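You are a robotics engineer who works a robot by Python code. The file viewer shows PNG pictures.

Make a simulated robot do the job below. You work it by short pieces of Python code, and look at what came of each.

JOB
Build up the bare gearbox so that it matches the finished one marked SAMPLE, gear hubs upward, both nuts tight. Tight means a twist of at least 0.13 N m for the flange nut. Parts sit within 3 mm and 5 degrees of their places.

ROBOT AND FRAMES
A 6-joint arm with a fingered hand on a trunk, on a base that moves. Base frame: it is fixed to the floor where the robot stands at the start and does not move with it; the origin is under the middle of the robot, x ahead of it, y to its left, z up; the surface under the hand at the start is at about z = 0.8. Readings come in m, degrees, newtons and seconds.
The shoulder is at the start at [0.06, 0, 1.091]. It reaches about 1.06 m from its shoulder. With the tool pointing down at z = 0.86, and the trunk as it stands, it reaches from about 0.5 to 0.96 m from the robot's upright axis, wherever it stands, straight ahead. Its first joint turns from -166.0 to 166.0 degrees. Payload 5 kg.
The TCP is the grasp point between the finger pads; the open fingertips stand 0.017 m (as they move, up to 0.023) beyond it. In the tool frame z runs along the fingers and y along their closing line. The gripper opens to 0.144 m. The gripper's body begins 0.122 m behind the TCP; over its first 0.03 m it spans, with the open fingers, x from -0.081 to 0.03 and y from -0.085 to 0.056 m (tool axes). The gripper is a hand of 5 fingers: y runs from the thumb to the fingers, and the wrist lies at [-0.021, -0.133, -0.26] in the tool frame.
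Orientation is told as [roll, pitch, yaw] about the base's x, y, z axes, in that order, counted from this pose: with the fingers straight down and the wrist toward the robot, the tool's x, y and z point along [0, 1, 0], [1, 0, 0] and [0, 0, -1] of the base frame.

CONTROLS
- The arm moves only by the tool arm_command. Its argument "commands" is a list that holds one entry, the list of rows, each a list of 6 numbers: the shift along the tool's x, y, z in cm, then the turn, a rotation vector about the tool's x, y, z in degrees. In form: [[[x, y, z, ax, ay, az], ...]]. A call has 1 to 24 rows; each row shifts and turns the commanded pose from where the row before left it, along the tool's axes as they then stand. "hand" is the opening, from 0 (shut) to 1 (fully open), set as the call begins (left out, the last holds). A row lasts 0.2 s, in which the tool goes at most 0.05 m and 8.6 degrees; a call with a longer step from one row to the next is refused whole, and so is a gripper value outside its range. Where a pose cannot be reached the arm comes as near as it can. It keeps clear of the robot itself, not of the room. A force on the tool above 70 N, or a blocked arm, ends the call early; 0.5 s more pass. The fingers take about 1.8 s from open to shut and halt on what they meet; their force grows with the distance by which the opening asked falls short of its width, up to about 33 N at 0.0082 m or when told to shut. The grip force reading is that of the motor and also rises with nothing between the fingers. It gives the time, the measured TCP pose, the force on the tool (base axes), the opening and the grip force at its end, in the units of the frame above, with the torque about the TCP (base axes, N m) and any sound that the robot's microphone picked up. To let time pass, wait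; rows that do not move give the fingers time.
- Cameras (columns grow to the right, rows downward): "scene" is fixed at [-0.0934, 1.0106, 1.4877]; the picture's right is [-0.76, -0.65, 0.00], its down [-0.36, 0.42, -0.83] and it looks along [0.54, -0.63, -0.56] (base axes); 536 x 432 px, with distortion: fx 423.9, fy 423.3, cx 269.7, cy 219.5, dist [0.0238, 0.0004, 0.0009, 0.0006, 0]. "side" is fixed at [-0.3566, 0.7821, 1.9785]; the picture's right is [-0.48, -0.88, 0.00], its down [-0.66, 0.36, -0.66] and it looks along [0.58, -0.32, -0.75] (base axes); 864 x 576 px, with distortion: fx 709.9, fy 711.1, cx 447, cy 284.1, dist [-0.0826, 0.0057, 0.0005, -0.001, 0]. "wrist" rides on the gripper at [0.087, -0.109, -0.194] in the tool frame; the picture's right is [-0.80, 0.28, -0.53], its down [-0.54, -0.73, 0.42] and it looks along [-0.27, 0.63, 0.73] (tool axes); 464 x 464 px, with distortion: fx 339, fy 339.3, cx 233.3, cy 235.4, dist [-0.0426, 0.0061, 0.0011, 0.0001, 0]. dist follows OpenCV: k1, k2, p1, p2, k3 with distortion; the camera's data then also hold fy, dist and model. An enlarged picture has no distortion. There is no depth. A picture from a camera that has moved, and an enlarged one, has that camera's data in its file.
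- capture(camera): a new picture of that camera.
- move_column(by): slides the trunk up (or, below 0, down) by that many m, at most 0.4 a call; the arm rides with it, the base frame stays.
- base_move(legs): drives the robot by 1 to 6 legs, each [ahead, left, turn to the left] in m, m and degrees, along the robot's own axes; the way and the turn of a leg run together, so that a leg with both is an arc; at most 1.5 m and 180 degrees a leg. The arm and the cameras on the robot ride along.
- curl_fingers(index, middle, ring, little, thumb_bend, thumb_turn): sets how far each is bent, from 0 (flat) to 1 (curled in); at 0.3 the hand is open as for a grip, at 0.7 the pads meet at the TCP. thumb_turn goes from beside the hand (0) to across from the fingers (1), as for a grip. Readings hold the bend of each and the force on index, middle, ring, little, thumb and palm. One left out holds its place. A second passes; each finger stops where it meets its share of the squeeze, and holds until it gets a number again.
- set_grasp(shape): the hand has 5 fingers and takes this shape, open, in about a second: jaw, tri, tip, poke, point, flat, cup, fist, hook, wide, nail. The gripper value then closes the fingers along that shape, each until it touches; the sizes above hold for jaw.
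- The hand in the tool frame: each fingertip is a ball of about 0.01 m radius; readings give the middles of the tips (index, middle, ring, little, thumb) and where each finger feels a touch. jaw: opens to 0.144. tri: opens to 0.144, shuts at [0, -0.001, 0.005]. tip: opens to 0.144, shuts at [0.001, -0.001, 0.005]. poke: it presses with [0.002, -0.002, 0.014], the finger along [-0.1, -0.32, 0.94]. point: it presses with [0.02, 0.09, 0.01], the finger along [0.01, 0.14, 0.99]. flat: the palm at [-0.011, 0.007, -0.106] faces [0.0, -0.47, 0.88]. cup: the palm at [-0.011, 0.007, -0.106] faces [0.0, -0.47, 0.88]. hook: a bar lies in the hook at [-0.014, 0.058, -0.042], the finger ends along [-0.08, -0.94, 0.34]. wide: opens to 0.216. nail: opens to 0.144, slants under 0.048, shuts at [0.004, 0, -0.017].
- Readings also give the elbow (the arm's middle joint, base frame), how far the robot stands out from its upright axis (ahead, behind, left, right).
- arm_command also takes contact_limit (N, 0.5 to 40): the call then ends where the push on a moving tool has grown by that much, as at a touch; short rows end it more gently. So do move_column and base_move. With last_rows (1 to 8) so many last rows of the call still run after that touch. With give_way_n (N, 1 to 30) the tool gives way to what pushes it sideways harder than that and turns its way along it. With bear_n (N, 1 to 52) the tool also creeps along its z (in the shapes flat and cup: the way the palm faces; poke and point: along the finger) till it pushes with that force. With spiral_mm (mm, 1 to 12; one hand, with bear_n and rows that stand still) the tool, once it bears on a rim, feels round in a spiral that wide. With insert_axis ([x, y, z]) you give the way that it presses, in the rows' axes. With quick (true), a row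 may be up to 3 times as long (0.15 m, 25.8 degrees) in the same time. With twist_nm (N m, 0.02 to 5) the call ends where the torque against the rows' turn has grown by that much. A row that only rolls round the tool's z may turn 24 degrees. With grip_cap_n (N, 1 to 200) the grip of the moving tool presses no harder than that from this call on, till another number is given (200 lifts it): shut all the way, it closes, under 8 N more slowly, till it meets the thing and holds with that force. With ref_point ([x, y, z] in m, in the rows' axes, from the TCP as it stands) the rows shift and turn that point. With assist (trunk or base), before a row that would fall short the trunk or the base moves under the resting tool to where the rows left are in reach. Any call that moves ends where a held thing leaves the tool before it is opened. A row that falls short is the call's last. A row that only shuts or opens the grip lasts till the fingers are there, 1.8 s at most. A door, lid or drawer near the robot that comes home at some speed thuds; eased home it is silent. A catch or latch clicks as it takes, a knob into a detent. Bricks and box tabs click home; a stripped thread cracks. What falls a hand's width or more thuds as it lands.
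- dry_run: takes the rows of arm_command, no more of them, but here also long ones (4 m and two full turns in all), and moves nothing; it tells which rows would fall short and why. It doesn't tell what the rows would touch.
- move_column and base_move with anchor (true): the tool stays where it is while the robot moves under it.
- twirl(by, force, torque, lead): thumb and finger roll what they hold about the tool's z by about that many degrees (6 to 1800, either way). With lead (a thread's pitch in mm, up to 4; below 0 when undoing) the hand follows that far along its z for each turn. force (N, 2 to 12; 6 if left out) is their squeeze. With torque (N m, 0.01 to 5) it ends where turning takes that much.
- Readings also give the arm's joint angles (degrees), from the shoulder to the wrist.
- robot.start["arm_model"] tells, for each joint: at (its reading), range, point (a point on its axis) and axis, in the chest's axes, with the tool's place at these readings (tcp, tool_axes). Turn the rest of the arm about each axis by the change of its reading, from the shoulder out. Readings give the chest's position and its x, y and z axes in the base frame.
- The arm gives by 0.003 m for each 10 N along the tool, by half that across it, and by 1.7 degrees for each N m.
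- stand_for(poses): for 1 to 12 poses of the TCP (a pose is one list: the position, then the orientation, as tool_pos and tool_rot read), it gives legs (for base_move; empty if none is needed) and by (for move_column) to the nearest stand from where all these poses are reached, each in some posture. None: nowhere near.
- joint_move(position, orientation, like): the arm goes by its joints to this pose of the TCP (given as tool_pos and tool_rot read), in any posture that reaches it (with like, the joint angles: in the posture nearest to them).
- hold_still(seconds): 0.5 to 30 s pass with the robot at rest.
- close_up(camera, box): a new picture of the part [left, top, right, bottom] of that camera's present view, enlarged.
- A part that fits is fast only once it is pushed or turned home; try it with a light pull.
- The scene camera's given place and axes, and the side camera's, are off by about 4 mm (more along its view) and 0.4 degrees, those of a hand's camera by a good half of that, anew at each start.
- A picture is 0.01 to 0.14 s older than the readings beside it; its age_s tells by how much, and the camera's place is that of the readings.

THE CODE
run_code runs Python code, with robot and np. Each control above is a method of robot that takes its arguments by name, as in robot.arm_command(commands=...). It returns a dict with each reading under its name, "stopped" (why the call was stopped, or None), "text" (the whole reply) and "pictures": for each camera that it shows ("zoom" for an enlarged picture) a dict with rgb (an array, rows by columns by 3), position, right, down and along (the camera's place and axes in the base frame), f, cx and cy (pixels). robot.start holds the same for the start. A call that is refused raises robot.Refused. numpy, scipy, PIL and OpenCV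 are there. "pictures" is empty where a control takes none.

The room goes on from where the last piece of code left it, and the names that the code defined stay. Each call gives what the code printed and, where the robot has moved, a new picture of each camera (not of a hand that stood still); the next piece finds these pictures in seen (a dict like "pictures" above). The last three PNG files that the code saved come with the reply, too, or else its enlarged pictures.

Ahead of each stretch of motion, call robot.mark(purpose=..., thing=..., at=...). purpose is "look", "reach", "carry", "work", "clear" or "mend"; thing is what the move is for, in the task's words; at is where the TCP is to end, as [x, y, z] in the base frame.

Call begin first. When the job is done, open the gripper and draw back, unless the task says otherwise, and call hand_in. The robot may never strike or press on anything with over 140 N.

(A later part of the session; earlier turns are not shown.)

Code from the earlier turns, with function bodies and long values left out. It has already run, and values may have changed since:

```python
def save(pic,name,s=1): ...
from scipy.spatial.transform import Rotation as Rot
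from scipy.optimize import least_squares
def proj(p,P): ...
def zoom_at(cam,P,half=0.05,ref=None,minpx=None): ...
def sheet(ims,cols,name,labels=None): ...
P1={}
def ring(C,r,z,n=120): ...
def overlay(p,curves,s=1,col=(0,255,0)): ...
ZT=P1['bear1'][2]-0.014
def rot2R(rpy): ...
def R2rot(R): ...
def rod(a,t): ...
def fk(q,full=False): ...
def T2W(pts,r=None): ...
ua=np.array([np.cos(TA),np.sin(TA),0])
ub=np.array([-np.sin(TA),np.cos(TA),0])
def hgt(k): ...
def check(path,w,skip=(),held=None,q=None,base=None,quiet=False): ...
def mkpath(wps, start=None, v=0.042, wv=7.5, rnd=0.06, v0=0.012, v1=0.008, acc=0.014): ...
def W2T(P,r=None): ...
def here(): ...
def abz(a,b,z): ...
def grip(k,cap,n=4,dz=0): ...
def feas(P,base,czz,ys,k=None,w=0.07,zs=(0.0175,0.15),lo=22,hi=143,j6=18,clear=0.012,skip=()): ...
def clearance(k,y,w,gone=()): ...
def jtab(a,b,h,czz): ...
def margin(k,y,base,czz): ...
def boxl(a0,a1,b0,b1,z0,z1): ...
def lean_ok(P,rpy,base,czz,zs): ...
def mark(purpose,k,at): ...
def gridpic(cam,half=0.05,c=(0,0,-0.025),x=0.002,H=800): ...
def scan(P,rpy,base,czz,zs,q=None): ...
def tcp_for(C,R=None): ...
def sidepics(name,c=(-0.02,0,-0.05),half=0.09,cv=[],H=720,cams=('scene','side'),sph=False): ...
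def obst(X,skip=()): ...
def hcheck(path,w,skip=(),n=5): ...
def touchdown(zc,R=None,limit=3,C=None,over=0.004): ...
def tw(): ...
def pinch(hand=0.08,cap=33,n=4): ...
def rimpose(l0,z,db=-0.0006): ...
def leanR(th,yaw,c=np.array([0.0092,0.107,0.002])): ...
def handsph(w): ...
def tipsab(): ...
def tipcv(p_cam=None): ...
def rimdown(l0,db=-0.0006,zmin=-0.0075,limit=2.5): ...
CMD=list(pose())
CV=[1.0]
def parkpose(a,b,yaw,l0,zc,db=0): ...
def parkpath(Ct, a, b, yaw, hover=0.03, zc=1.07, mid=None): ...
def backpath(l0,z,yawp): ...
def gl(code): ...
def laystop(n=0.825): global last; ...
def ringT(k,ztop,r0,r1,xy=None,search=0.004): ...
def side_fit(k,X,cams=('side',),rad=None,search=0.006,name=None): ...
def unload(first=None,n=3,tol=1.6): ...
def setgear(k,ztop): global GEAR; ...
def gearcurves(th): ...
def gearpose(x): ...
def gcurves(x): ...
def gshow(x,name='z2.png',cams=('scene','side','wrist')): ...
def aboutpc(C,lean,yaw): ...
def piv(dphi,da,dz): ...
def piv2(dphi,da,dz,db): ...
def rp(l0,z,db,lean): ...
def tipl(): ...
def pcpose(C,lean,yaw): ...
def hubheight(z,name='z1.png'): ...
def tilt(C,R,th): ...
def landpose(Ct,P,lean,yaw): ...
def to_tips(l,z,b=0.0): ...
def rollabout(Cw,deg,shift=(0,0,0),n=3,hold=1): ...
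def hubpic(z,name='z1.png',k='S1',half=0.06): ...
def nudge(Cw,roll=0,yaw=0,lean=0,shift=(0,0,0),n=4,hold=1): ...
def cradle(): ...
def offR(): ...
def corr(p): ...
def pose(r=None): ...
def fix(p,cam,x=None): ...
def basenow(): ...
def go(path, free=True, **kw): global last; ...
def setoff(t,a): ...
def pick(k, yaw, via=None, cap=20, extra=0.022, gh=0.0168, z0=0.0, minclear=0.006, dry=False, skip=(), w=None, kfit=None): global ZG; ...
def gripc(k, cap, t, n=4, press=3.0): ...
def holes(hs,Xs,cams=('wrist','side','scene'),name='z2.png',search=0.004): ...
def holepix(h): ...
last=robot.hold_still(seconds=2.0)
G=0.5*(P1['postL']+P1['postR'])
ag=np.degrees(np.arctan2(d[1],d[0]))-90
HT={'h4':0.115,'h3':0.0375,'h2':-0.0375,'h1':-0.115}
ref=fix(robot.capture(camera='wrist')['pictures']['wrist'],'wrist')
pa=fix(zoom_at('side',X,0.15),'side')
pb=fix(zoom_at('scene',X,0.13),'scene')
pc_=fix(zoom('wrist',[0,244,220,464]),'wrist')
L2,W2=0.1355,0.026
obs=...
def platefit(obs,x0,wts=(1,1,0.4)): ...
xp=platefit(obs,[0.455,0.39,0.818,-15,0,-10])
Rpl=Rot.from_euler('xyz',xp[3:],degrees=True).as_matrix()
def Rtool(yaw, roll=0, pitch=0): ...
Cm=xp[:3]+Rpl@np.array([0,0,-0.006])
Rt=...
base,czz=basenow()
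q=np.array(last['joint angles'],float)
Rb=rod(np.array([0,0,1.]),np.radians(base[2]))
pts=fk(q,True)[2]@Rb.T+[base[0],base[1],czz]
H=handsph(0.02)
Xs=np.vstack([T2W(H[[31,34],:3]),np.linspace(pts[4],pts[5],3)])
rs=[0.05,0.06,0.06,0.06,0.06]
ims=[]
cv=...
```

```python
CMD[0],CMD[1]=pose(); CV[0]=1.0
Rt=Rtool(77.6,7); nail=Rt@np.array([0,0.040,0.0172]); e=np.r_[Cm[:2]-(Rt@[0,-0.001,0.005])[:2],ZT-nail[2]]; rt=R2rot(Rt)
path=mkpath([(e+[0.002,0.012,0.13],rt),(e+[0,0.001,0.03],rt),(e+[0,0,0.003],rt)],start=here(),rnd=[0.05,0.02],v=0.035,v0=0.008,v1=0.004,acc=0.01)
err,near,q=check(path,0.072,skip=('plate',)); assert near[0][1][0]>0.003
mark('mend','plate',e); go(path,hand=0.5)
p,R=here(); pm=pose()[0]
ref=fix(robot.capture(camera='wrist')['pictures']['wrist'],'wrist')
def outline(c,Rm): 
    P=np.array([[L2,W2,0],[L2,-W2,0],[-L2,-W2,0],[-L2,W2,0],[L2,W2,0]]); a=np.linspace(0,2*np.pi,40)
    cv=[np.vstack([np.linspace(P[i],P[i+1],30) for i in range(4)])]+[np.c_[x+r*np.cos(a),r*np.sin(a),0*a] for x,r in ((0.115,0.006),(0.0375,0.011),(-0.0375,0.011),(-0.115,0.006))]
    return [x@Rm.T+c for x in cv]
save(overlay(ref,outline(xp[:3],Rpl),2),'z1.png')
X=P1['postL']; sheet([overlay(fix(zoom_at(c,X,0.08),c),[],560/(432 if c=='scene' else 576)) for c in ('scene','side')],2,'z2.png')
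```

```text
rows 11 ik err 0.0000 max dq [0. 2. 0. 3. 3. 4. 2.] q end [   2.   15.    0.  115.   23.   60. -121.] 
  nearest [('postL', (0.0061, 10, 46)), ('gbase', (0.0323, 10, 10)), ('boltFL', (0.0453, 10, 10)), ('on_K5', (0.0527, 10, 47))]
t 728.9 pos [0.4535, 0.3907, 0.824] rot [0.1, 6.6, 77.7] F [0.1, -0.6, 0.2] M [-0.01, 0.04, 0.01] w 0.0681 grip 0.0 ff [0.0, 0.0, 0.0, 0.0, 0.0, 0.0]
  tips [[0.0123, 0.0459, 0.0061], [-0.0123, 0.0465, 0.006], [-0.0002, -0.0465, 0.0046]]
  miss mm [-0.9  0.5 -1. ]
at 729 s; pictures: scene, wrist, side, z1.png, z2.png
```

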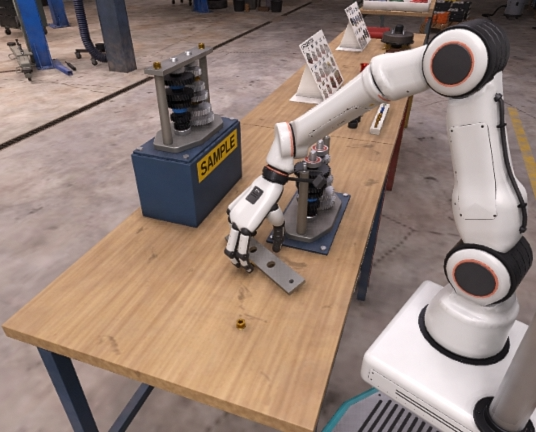

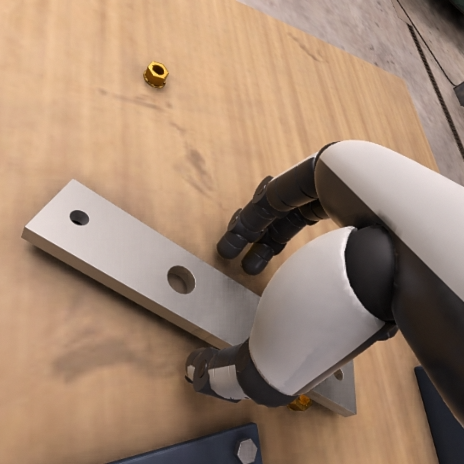

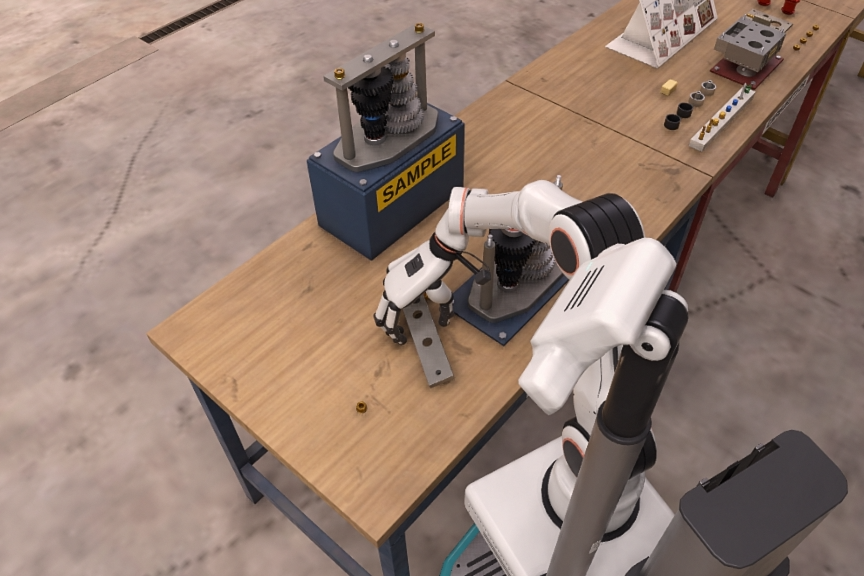

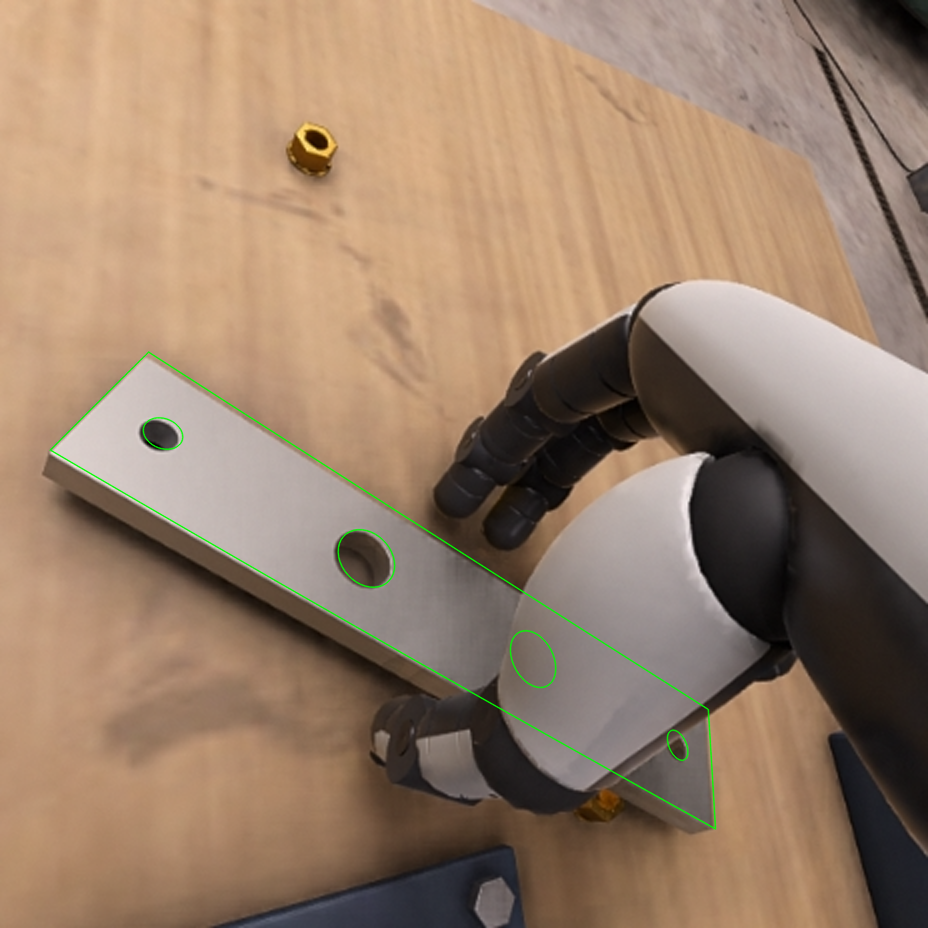

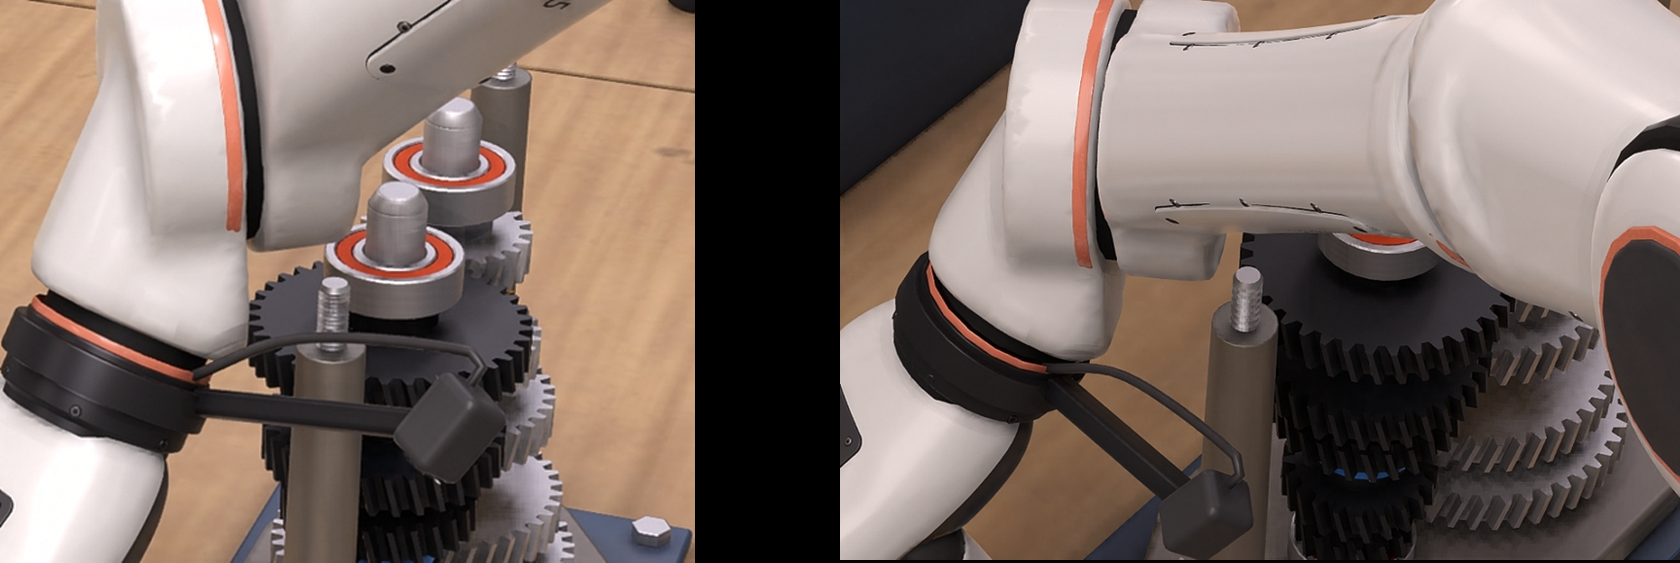

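```python
p,R=here(); pm=pose()[0]; print(p,pm)
e=p+np.array([0.0006,-0.001,0.8198-0.5*(p[2]+pm[2])])
go([(p+0.4*(e-p),R),(e,R),(e,R),(e,R),(e,R)],free=False,hand=0.17,grip_cap_n=30); print(tw())
def platepose(x0,cams=('side','scene','wrist'),name='z1.png'):
    # fits the plate's top outline and holes to the picture edges
    ims=[]; c=x0[:3]; Rm=Rot.from_euler('xyz',x0[3:],degrees=True).as_matrix()
    for cam in cams:
        p=fix(robot.capture(camera='wrist')['pictures']['wrist'],'wrist') if cam=='wrist' else fix(zoom_at(cam,c,0.13),cam)
        ims.append(overlay(p,outline(c,Rm),600/p['rgb'].shape[0]))
    sheet(ims,len(ims),name)
platepose(xp,cams=('scene','wrist'))
```

```text
[0.45549427 0.38911299 0.82448669] [0.45508131 0.38934267 0.824     ]
t 730.3 pos [0.4549, 0.3905, 0.8207] rot [0.1, 6.5, 77.8] F [-0.7, -0.4, 3.5] M [0.07, 0.02, 0.04] w 0.0444 grip 29.5 ff [14.4, 14.0, 0.1, 0.0, 27.8, 0.0]
  tips [[0.0115, 0.0333, 0.0058], [-0.0129, 0.0335, 0.0058], [0.0001, -0.0335, 0.0043]]
  >> mean force: [-0.38, 0.51, 3.42]
  >> touch: [[0.0126, 0.0266, 0.007], [-0.0128, 0.0267, 0.0061], -, -, [0.0004, -0.0259, 0.0046]]
  miss mm [0.4 1.  0.7]
[[0.4497, 0.4169, 0.8108], [0.4746, 0.4116, 0.8116], None, None, [0.4504, 0.3636, 0.8191]]
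at 730 s; pictures: scene, wrist, side, z1.png
```

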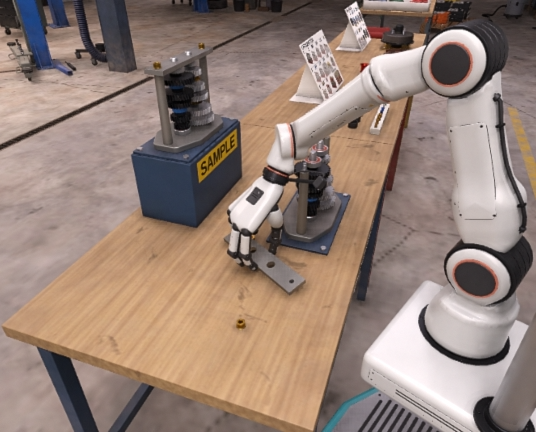

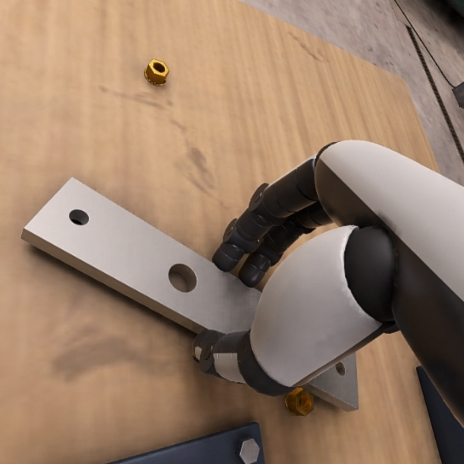

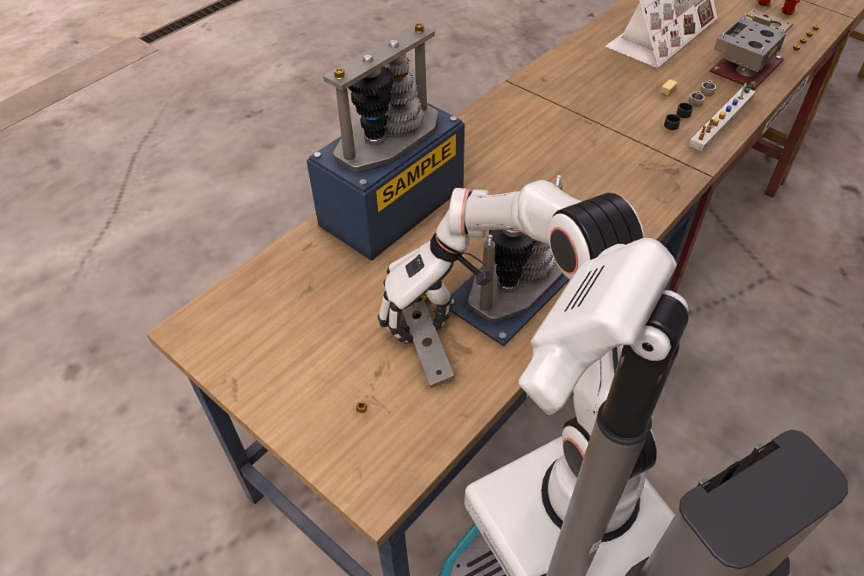

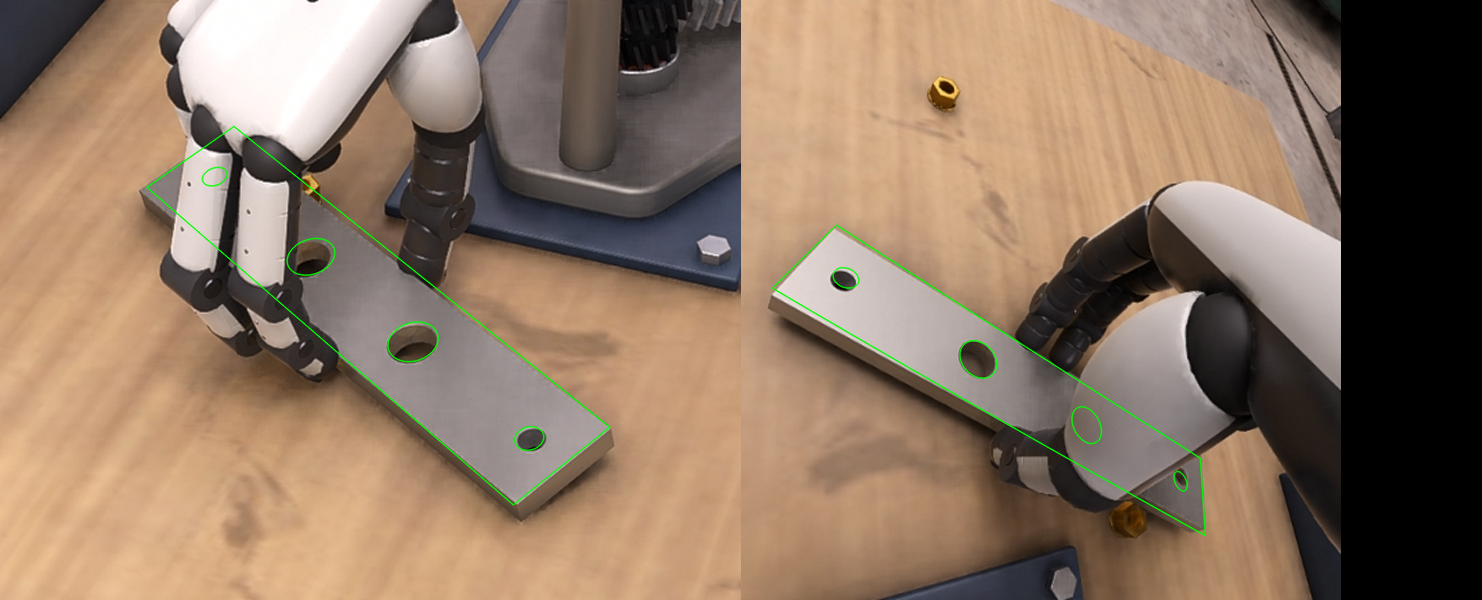

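```python
p,R=here(); pm,Rm=pose()
c0=xp[:3]+np.array([0.0002,0.0008,-0.0004]); Rp0=Rot.from_euler('xyz',[-14.5,0.3,-11.7],degrees=True).as_matrix()
Rrel=Rm.T@Rp0; crel=Rm.T@(c0-pm); N=P1['nut2'].copy()
def tool_for_plate(npl,zu,eul):
    # npl: where the nut is in the plate frame; zu: height of the plate's underside there
    Rp=Rot.from_euler('xyz',eul,degrees=True).as_matrix(); c=np.r_[N[:2],zu]-Rp@np.array([npl[0],npl[1],-0.012])
    Rt=Rp@Rrel.T; return c-Rt@crel,Rt
for psi in (-40,-45,-50,-55):
    a=tool_for_plate((0.078,0),ZT+0.0122,[0,-3.2,psi]); Rg=Rtool(psi+90,0,3.2); cg=np.r_[N[:2],0]-0.078*np.array([np.cos(np.radians(psi)),np.sin(np.radians(psi)),0])+[0,0,ZT+0.019]
    print(psi,cg.round(3)); check([(cg,Rg)],0.07,skip=('plate','nut2'))
n0=((N-c0)@Rp0)[:2]; print(n0, crel)
```

```text
-40 [0.48  0.392 0.819]
rows 1 ik err 0.0000 max dq  q end [   2.    9.    0.  126.   49.   37. -111.] 
  nearest [('postL', (-0.0025, 0, 46)), ('gbase', (0.0406, 0, 10)), ('on_K5', (0.0463, 0, 47)), ('boltFL', (0.0512, 0, 10))]
-45 [0.484 0.397 0.819]
rows 1 ik err 0.0000 max dq  q end [   1.    9.    0.  127.   51.   32. -105.] 
  nearest [('postL', (0.0082, 0, 46)), ('gbase', (0.0472, 0, 10)), ('on_K5', (0.0554, 0, 47)), ('boltFL', (0.0565, 0, 10))]
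-50 [0.489 0.402 0.819]
rows 1 ik err 0.0000 max dq  q end [ -1.   8.   0. 127.  52.  28. -98.] 
  nearest [('postL', (0.0185, 0, 47)), ('gbase', (0.0533, 0, 10)), ('boltFL', (0.0618, 0, 10)), ('on_K5', (0.0646, 0, 47))]
-55 [0.495 0.406 0.819]
rows 1 ik err 0.0000 max dq  q end [ -3.   8.   0. 128.  52.  23. -90.] 
  nearest [('postL', (0.0282, 0, 47)), ('gbase', (0.0591, 0, 10)), ('boltFL', (0.067, 0, 10)), ('on_K5', (0.0738, 0, 47))]
[ 0.09128268 -0.02756232] [0.00037112 0.00068725 0.00230797]
at 730 s; pictures: none, as the robot has not moved
```

```python
psi=-48; z0=(c0+Rp0@np.array([n0[0],n0[1],-0.012]))[2]
path=[]
for dz in (0.002,0.005,0.009): path.append(tool_for_plate(n0,z0+dz,[-14.5,0.3,-11.7]))
n=14
for i in range(1,n+1):
    s=0.5-0.5*np.cos(np.pi*i/n); up_=min(1,i/3)
    npl=n0+(np.array([0.078,0])-n0)*s; roll=-14.5+(-7.5+14.5)*s; pitch=0.3+(-1.5-0.3)*s
    # height of the centre line's underside over the nut
    zc_=(z0+0.009+n0[1]*np.sin(np.radians(14.5)))+up_*0.004-0.0005*s
    path.append(tool_for_plate(npl,zc_-npl[1]*np.sin(np.radians(-roll)),[roll,pitch,-11.7+(psi+11.7)*s]))
print(z0,zc_,path[0][0]-p,R2rot(path[-1][1]),path[-1][0]); err,near,q=check(path,0.05,skip=('plate','nut2'))
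low=[min((pp_+Rr@(crel+Rrel@np.array([x,y,-0.012])))[2] for x in (-L2,L2) for y in (-W2,W2))-ZT for pp_,Rr in path]; print(np.round(low,4))
assert near[0][1][0]>0.001 and min(low[2:])>0.002
mark('mend','plate',path[-1][0]); go(path); print(tw())
pm,Rm=pose(); Rp1=Rm@Rrel; x1=np.r_[pm+Rm@crel,Rot.from_matrix(Rp1).as_euler('xyz',degrees=True)]; print(x1); platepose(x1,cams=('scene','wrist'))
```

```text
0.8131351107147149 0.8187340577775066 [0.00033654 0.00080594 0.00265666] [-1.60137833 -0.52477121 41.19455348] [0.48794593 0.40036164 0.83089656]
rows 17 ik err 0.0000 max dq [0. 1. 0. 1. 3. 3. 3.] q end [  0.   7.   0. 126.  49.  32. -98.] 
  nearest [('postL', (0.0028, 9, 46)), ('gbase', (0.0398, 0, 10)), ('on_K5', (0.0496, 0, 47)), ('boltFL', (0.0505, 0, 10))]
[0.0014 0.0044 0.0084 0.0098 0.0113 0.0128 0.013  0.0125 0.0121 0.0116
 0.0112 0.0107 0.0104 0.0101 0.0098 0.0097 0.0097]
t 734.1 pos [0.4863, 0.403, 0.8295] rot [-1.6, -0.5, 41.9] F [0.1, -1.0, -5.0] M [-0.01, 0.04, 0.0] w 0.0433 grip 29.7 ff [12.2, 13.1, 0.1, 0.0, 26.5, 0.0]
  >> touch: [[0.0119, 0.0274, 0.0076], [-0.0127, 0.0269, 0.0066], -, -, [-0.0001, -0.0254, 0.0049]]
  miss mm [-0.   1.1 -1.4]
[[0.5007, 0.4285, 0.8218], [0.5166, 0.4097, 0.8235], None, None, [0.4691, 0.3845, 0.8244]]
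[  0.48826853   0.40217547   0.82718866  -7.52475785  -1.49827351
 -47.58389344]
at 734 s; pictures: scene, wrist, side, z1.png
```

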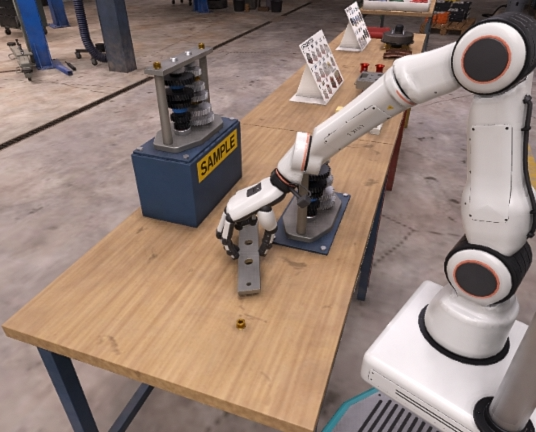

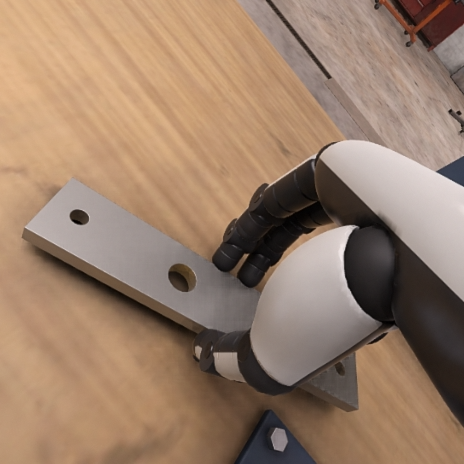

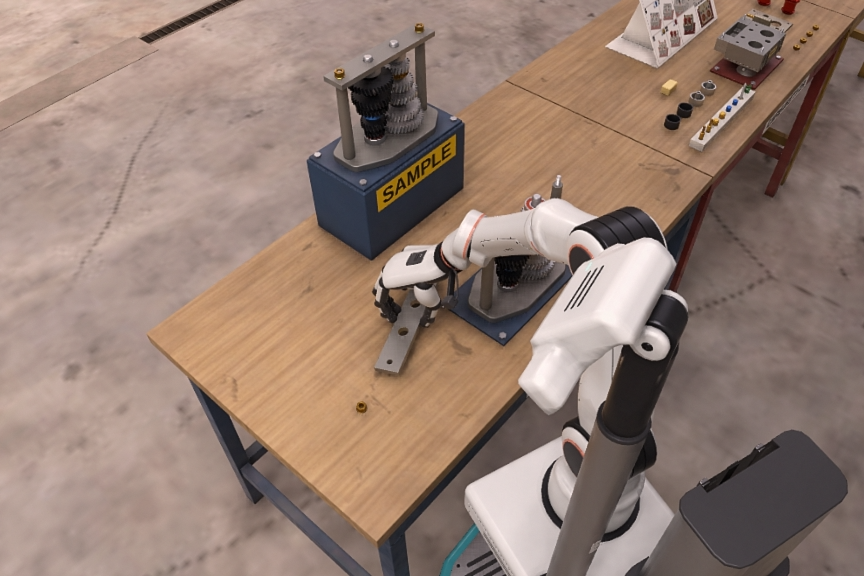

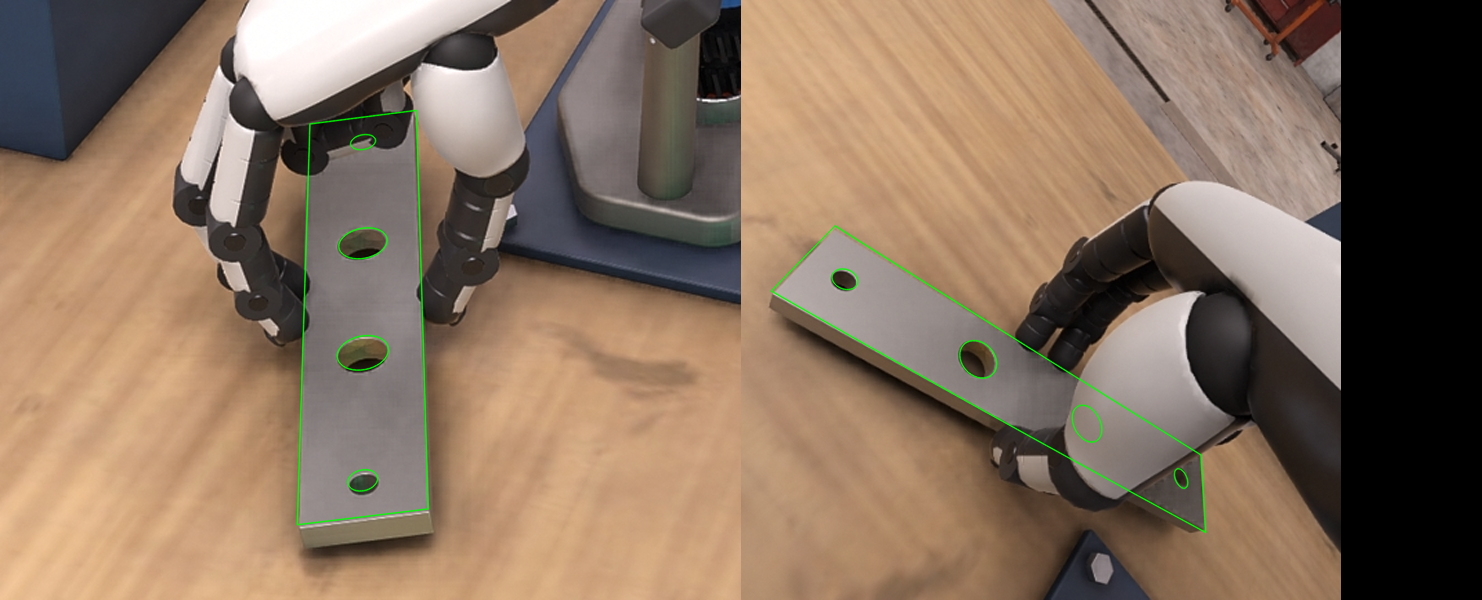

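```python
p,R=here(); Rg=Rtool(psi+90,0,3.2); dR=Rot.from_matrix(Rg@R.T).as_rotvec()
path=[(p+[0,0,-d],Rot.from_rotvec(dR*t).as_matrix()@R) for d,t in ((0.002,0.4),(0.004,0.8),(0.0055,1),(0.0067,1),(0.008,1))]
go(path,free=False,contact_limit=2.5)
p,R=here(); e=np.r_[p[:2],0.8188]
go([(p,R)]*3+[(0.5*(p+e),Rg),(e,Rg)],hand=0.44)
pm,Rm=pose(); u_=np.array([np.cos(np.radians(psi)),np.sin(np.radians(psi)),0])
x2=np.r_[x1[:2],ZT+0.0197,0,-3.27,x1[5]]; platepose(x2,cams=('scene','wrist'))
```

```text
t 735.7 pos [0.4856, 0.4025, 0.8243] rot [-2.9, -0.2, 42.0] F [0.0, 0.2, -2.2] M [0.04, 0.02, 0.0] w 0.0434 grip 29.8 ff [12.6, 12.5, 0.0, 0.0, 26.6, 0.0]
  >> touch: [[0.0119, 0.0272, 0.0082], [-0.013, 0.0263, 0.0069], -, -, [0.0005, -0.0243, 0.005]]
  >> stopped in row 5: the force on the tool changed by as much as was asked; the commanded pose now lies on the row's line, as far along as the tool got
  miss mm [-0.7  0.1  2. ]
t 737.9 pos [0.4854, 0.403, 0.8204] rot [-3.5, 0.3, 42.5] F [1.1, -0.8, 0.2] M [-0.01, 0.01, 0.01] w 0.0625 grip 0.0 ff [0.0, 0.0, 0.0, 0.0, 0.1, 0.0]
  tips [[0.012, 0.0418, 0.0066], [-0.0126, 0.0422, 0.0054], [0.0, -0.0432, 0.0052]]
  miss mm [-0.2  0.5  1.6]
at 738 s; pictures: scene, wrist, side, z1.png
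```

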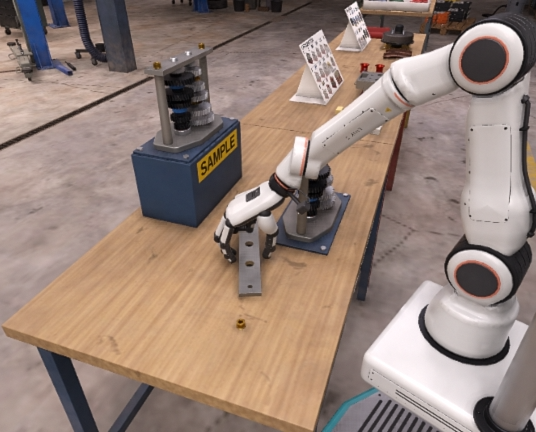

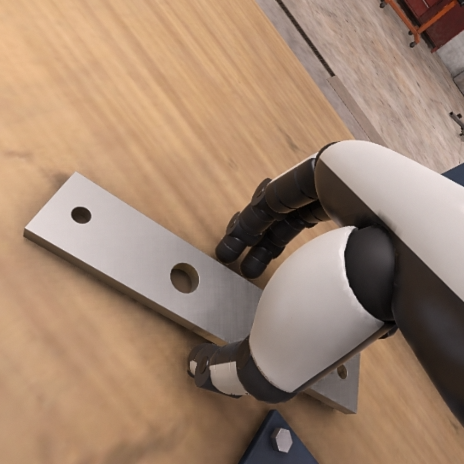

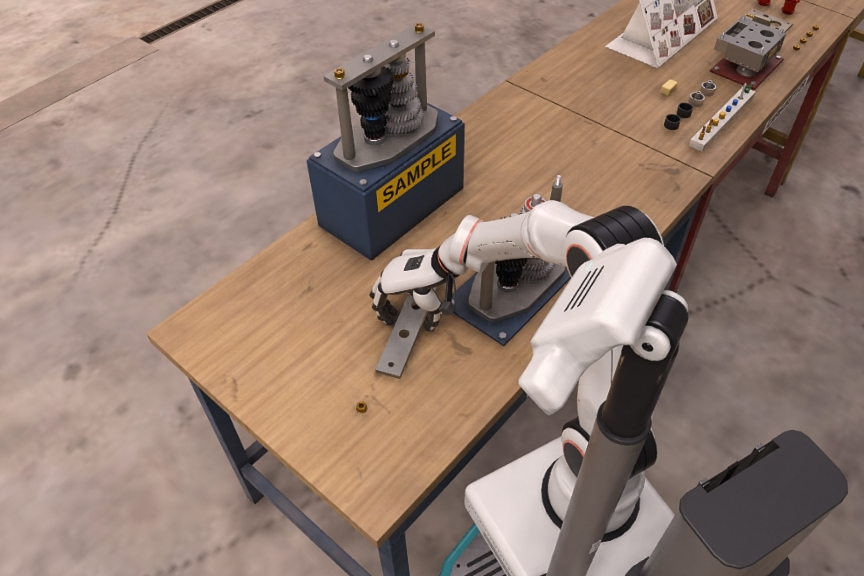

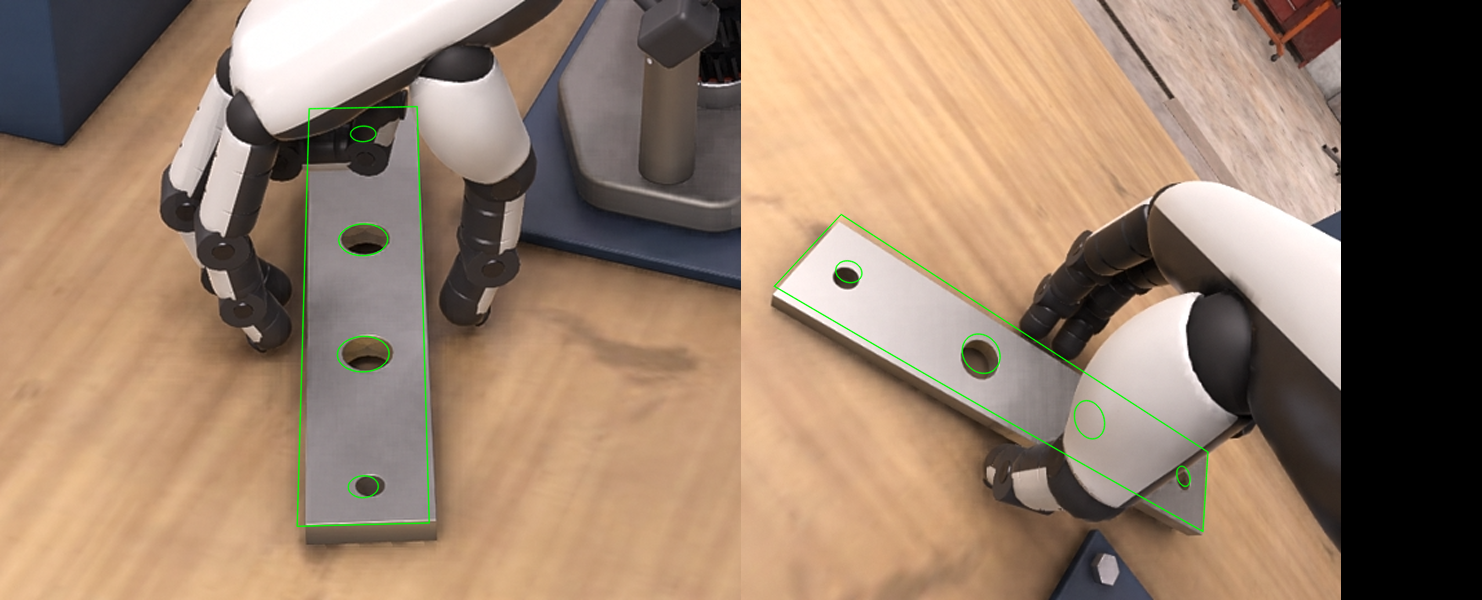

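```python
p,R=here(); e=p+[0,0,-0.0011]-0.0007*R[:,1]
go([(e,R)]*4,free=False,hand=0.17,grip_cap_n=30); print(tw())
pm,Rm=pose()
Xs={h:x2[:3]+Rot.from_euler('xyz',x2[3:],degrees=True).as_matrix()@np.array([-HT[h],0,0]) for h in HT}
def hole3d(o,h,X,sz=1.5):
    A=np.zeros((3,3)); b=np.zeros(3); rs=[]
    for cam in ('wrist','side','scene'):
        if (h,cam) in o:
            c,p=o[h,cam]; r=c-p['position']; r/=np.linalg.norm(r); M=(np.eye(3)-np.outer(r,r))/dict(wrist=0.6,side=0.25,scene=0.4)[cam]**2; A+=M; b+=M@p['position']; rs.append((p['position'],r))
    A[2,2]+=1/sz**2; b[2]+=X[2]/sz**2; Y_=np.linalg.solve(A,b)
    return Y_,[round(float(np.linalg.norm(np.cross(Y_-a,r))*1000),1) for a,r in rs]
o=holes(['h4','h3'],[Xs['h4'],Xs['h3']],search=0.005)
for h in ('h4','h3'): Yh,r=hole3d(o,h,Xs[h],3); print(h,Yh.round(4),r,(W2T(Yh)*1000).round(1))
```

```text
t 739.8 pos [0.4834, 0.4037, 0.8186] rot [-3.4, 0.2, 42.4] F [-1.2, -1.5, 0.8] M [0.04, 0.02, -0.01] w 0.0429 grip 30.2 ff [18.7, 13.2, 0.1, 0.0, 30.1, 0.0]
  tips [[0.0117, 0.0315, 0.005], [-0.013, 0.0322, 0.0057], [0.0001, -0.0347, 0.0041]]
  >> mean force: [-0.65, -0.41, 1.05]
  >> touch: [[0.0128, 0.0257, 0.0074], [-0.013, 0.0245, 0.0057], -, -, [0.0002, -0.0269, 0.0042]]
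  miss mm [-1.6  1.4  0. ]
[[0.4958, 0.4286, 0.8104], [0.5121, 0.4087, 0.8136], None, None, [0.4651, 0.3841, 0.8145]]
h4 wrist [-1.7 -3.4] [5.9]
h4 side [-2.4 -2.7] [5.9]
h4 scene [-2.4 -2.8] [5.9]
h3 wrist [-1.5 -3.5] [11.1]
h3 side [-2.  -2.4] [11.1]
h3 scene [-2.1 -2.5] [11.1]
h4 [0.4089 0.4839 0.8126] [0.4, 0.1, 0.2] [111.9  -1.7  -0.6]
h3 [0.4616 0.427  0.8169] [0.7, 0.2, 0.3] [34.2 -0.8 -0.3]
at 740 s; pictures: scene, wrist, side, z2.png
```

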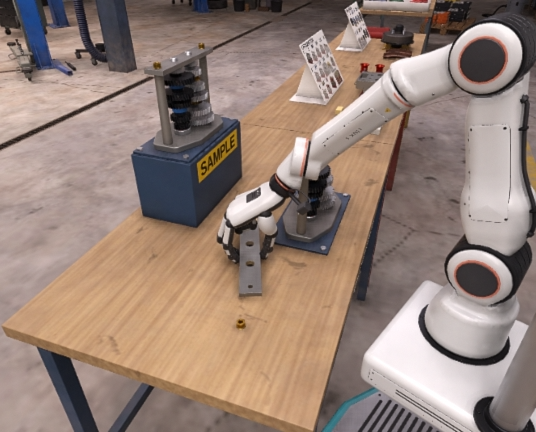

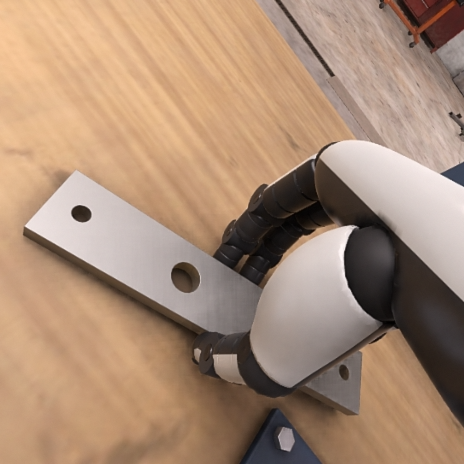

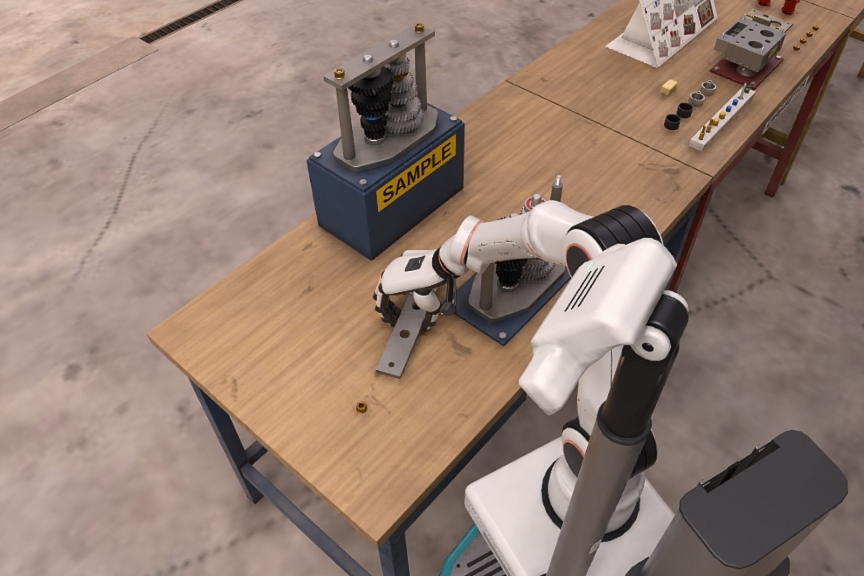

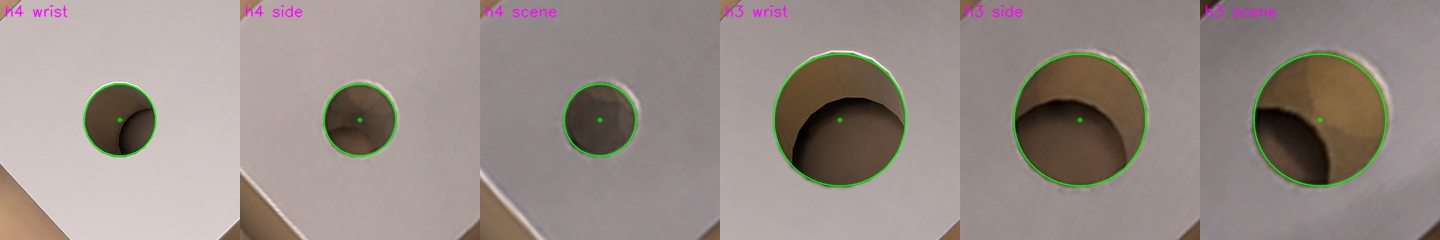

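```python
ct=np.array([-0.0032,-0.0006,0]); agt=ag-0.6; e=G-rot2R([0,0,agt])@ct; p,R=here(); r0=R2rot(R)
wps=[([p[0],p[1],0.90],[0,0,r0[2]-2]),([p[0]+0.005,p[1]-0.01,1.085],32),([e[0],e[1]+0.02,1.088],agt+0.5),([e[0],e[1],1.052],agt)]
path=mkpath(wps,start=here(),v=0.03,wv=5,rnd=[0.04,0.06,0.03],v0=0.004,v1=0.004,acc=0.006)
err,near,q=check(path,0.05,skip=('nut2',))
PL=np.array([[x,y,0.006] for x in np.linspace(-0.135,0.13,14) for y in (-0.02,0.02)]); best={}
for i,(pp_,Rr) in enumerate(path):
    for k,dd in obst(PL@Rr.T+pp_,('plate','nut2')).items():
        if k not in best or dd.min()-0.007<best[k][0]: best[k]=(round(float(dd.min()-0.007),4),i)
bl=sorted(best.items(),key=lambda t:t[1][0])[:7]; print(bl)
assert bl[0][1][0]>0.006 and near[0][1][0]>0.004 and len(path)<=24
mark('mend','plate',np.r_[e[:2],1.021]); go(path)
if not last['stopped']:
    Xs={h:T2W([HT[h]+ct[0],ct[1]-0.0105*HT[h],-0.0003])[0] for h in HT}
    o=holes(list(HT),[Xs[h] for h in HT],search=0.005)
```

```text
rows 22 ik err 0.0000 max dq [4. 2. 0. 3. 5. 4. 5.] q end [ 31.  -2.   0. 103.  15.  68. -83.] 
  nearest [('postL', (0.0168, 0, 47)), ('shA', (0.0247, 21, 0)), ('shB', (0.0273, 21, 5)), ('on_bear1', (0.0307, 21, 0))]
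[('shA', (0.0126, 21)), ('postL', (0.0127, 21)), ('shB', (0.0133, 21)), ('postR', (0.0137, 21)), ('gbase', (0.0185, 0)), ('boltFL', (0.0273, 0)), ('on_bear1', (0.0319, 21))]
t 744.9 pos [0.4781, 0.1447, 1.0507] rot [0.0, -0.3, 20.4] F [0.2, -0.4, -4.5] M [0.0, -0.01, -0.02] w 0.0426 grip 29.8 ff [14.9, 13.9, 0.0, 0.1, 28.7, 0.0]
  >> touch: [[0.0116, 0.0251, 0.0056], [-0.0135, 0.0253, 0.0068], -, -, [-0.0003, -0.0277, 0.0041]]
  miss mm [ 0.4  0.6 -1.3]
h4 wrist [-1.5  1.1] [6.1]
h4 side [0.4 0.1] [5.9]
h4 scene [ 1.3 -2.6] [5.7]
h3 wrist [-1.4  0.4] [11.1]
h3 side [0.7 0.5] [10.7]
h3 scene [ 1.3 -1.8] [10.7]
h2 wrist [-0.   4.7] [11.5, 12.1]
h2 side [0.7 0.6] [10.9]
h2 scene [ 1.5 -1.2] [10.7]
h1 wrist [-1.5 -0.3] [5.9]
h1 side [-1.4  2.9] [4.5]
h1 scene [ 1.7 -0.6] [5.7]
at 745 s; pictures: scene, wrist, side, z2.png
```

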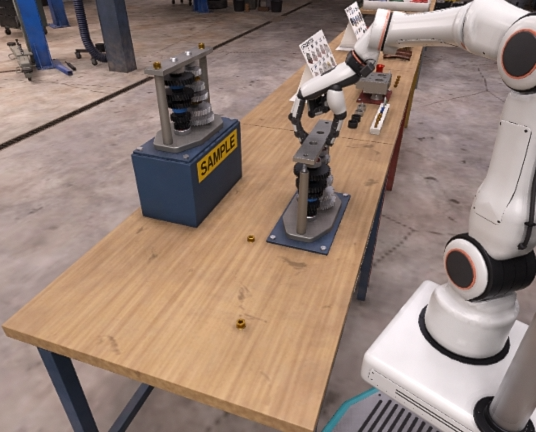

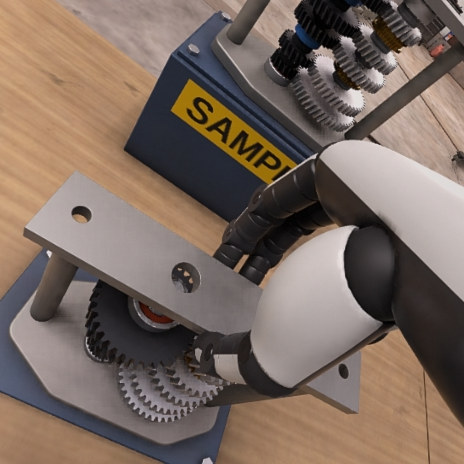

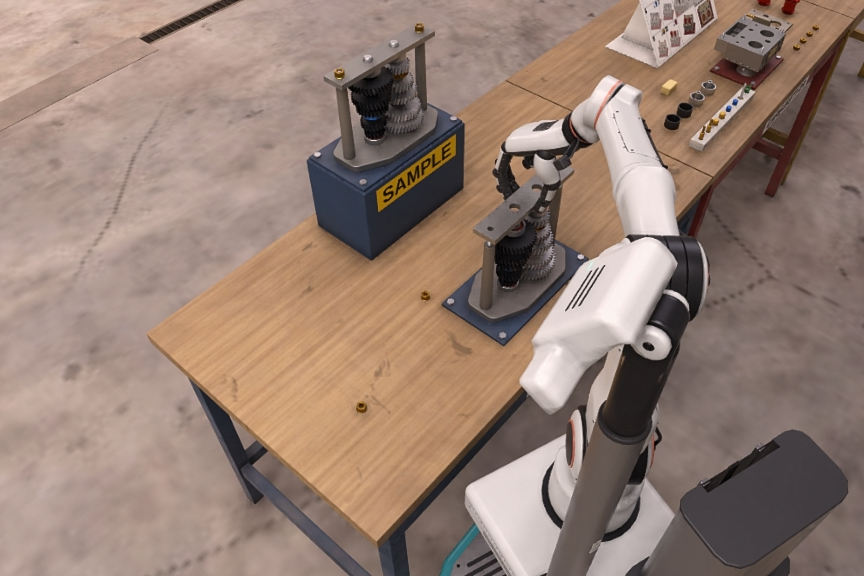

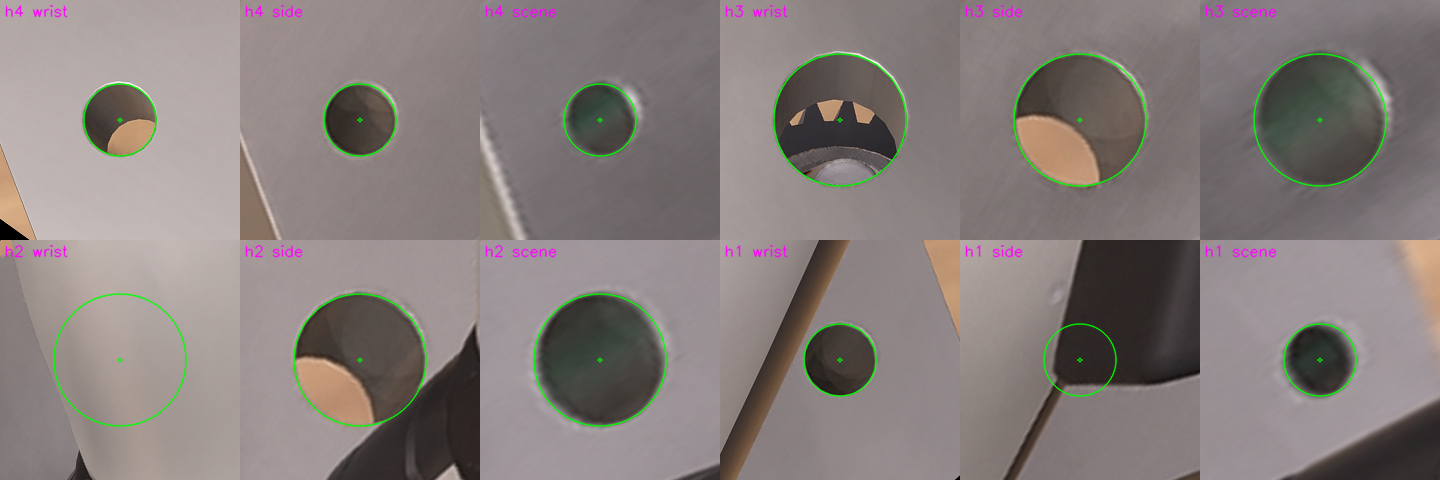

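```python
o.pop(('h2','wrist'),None); o.pop(('h1','side'),None)
tg={'h4':np.array([0.4384,0.2474]),'h3':np.array([0.4654,0.1746]),'h2':np.array([0.4915,0.1043]),'h1':np.array([0.5186,0.0314])}
H3={}
for h in ('h4','h3','h2','h1'):
    Yh,res=hole3d(o,h,Xs[h],3); H3[h]=Yh; print(h,Yh.round(4),res,'d mm',((Yh[:2]-tg[h])*1000).round(1), 'ab', round((Yh[:2]-tg[h])@ua[:2]*1000,1), round((Yh[:2]-tg[h])@ub[:2]*1000,1))
print(ua,ub, G, ag)
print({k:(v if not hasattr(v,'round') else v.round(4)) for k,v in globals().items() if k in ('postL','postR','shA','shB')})
print(P1.keys())
```

```text
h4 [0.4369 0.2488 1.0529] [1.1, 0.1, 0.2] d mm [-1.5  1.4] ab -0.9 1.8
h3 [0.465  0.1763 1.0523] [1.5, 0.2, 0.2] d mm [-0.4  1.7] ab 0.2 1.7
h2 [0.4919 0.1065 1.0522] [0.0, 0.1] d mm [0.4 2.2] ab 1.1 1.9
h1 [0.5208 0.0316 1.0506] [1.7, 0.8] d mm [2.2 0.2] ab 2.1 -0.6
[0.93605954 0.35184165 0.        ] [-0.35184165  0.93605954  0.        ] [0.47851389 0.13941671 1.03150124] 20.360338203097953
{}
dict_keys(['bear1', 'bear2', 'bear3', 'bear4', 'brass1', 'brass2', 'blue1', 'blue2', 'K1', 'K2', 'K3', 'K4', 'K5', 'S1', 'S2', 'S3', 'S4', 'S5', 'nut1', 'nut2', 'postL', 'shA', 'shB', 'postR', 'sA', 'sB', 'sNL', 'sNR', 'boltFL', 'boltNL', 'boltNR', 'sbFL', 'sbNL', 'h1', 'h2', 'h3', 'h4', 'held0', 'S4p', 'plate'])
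at 745 s; pictures: none, as the robot has not moved
```

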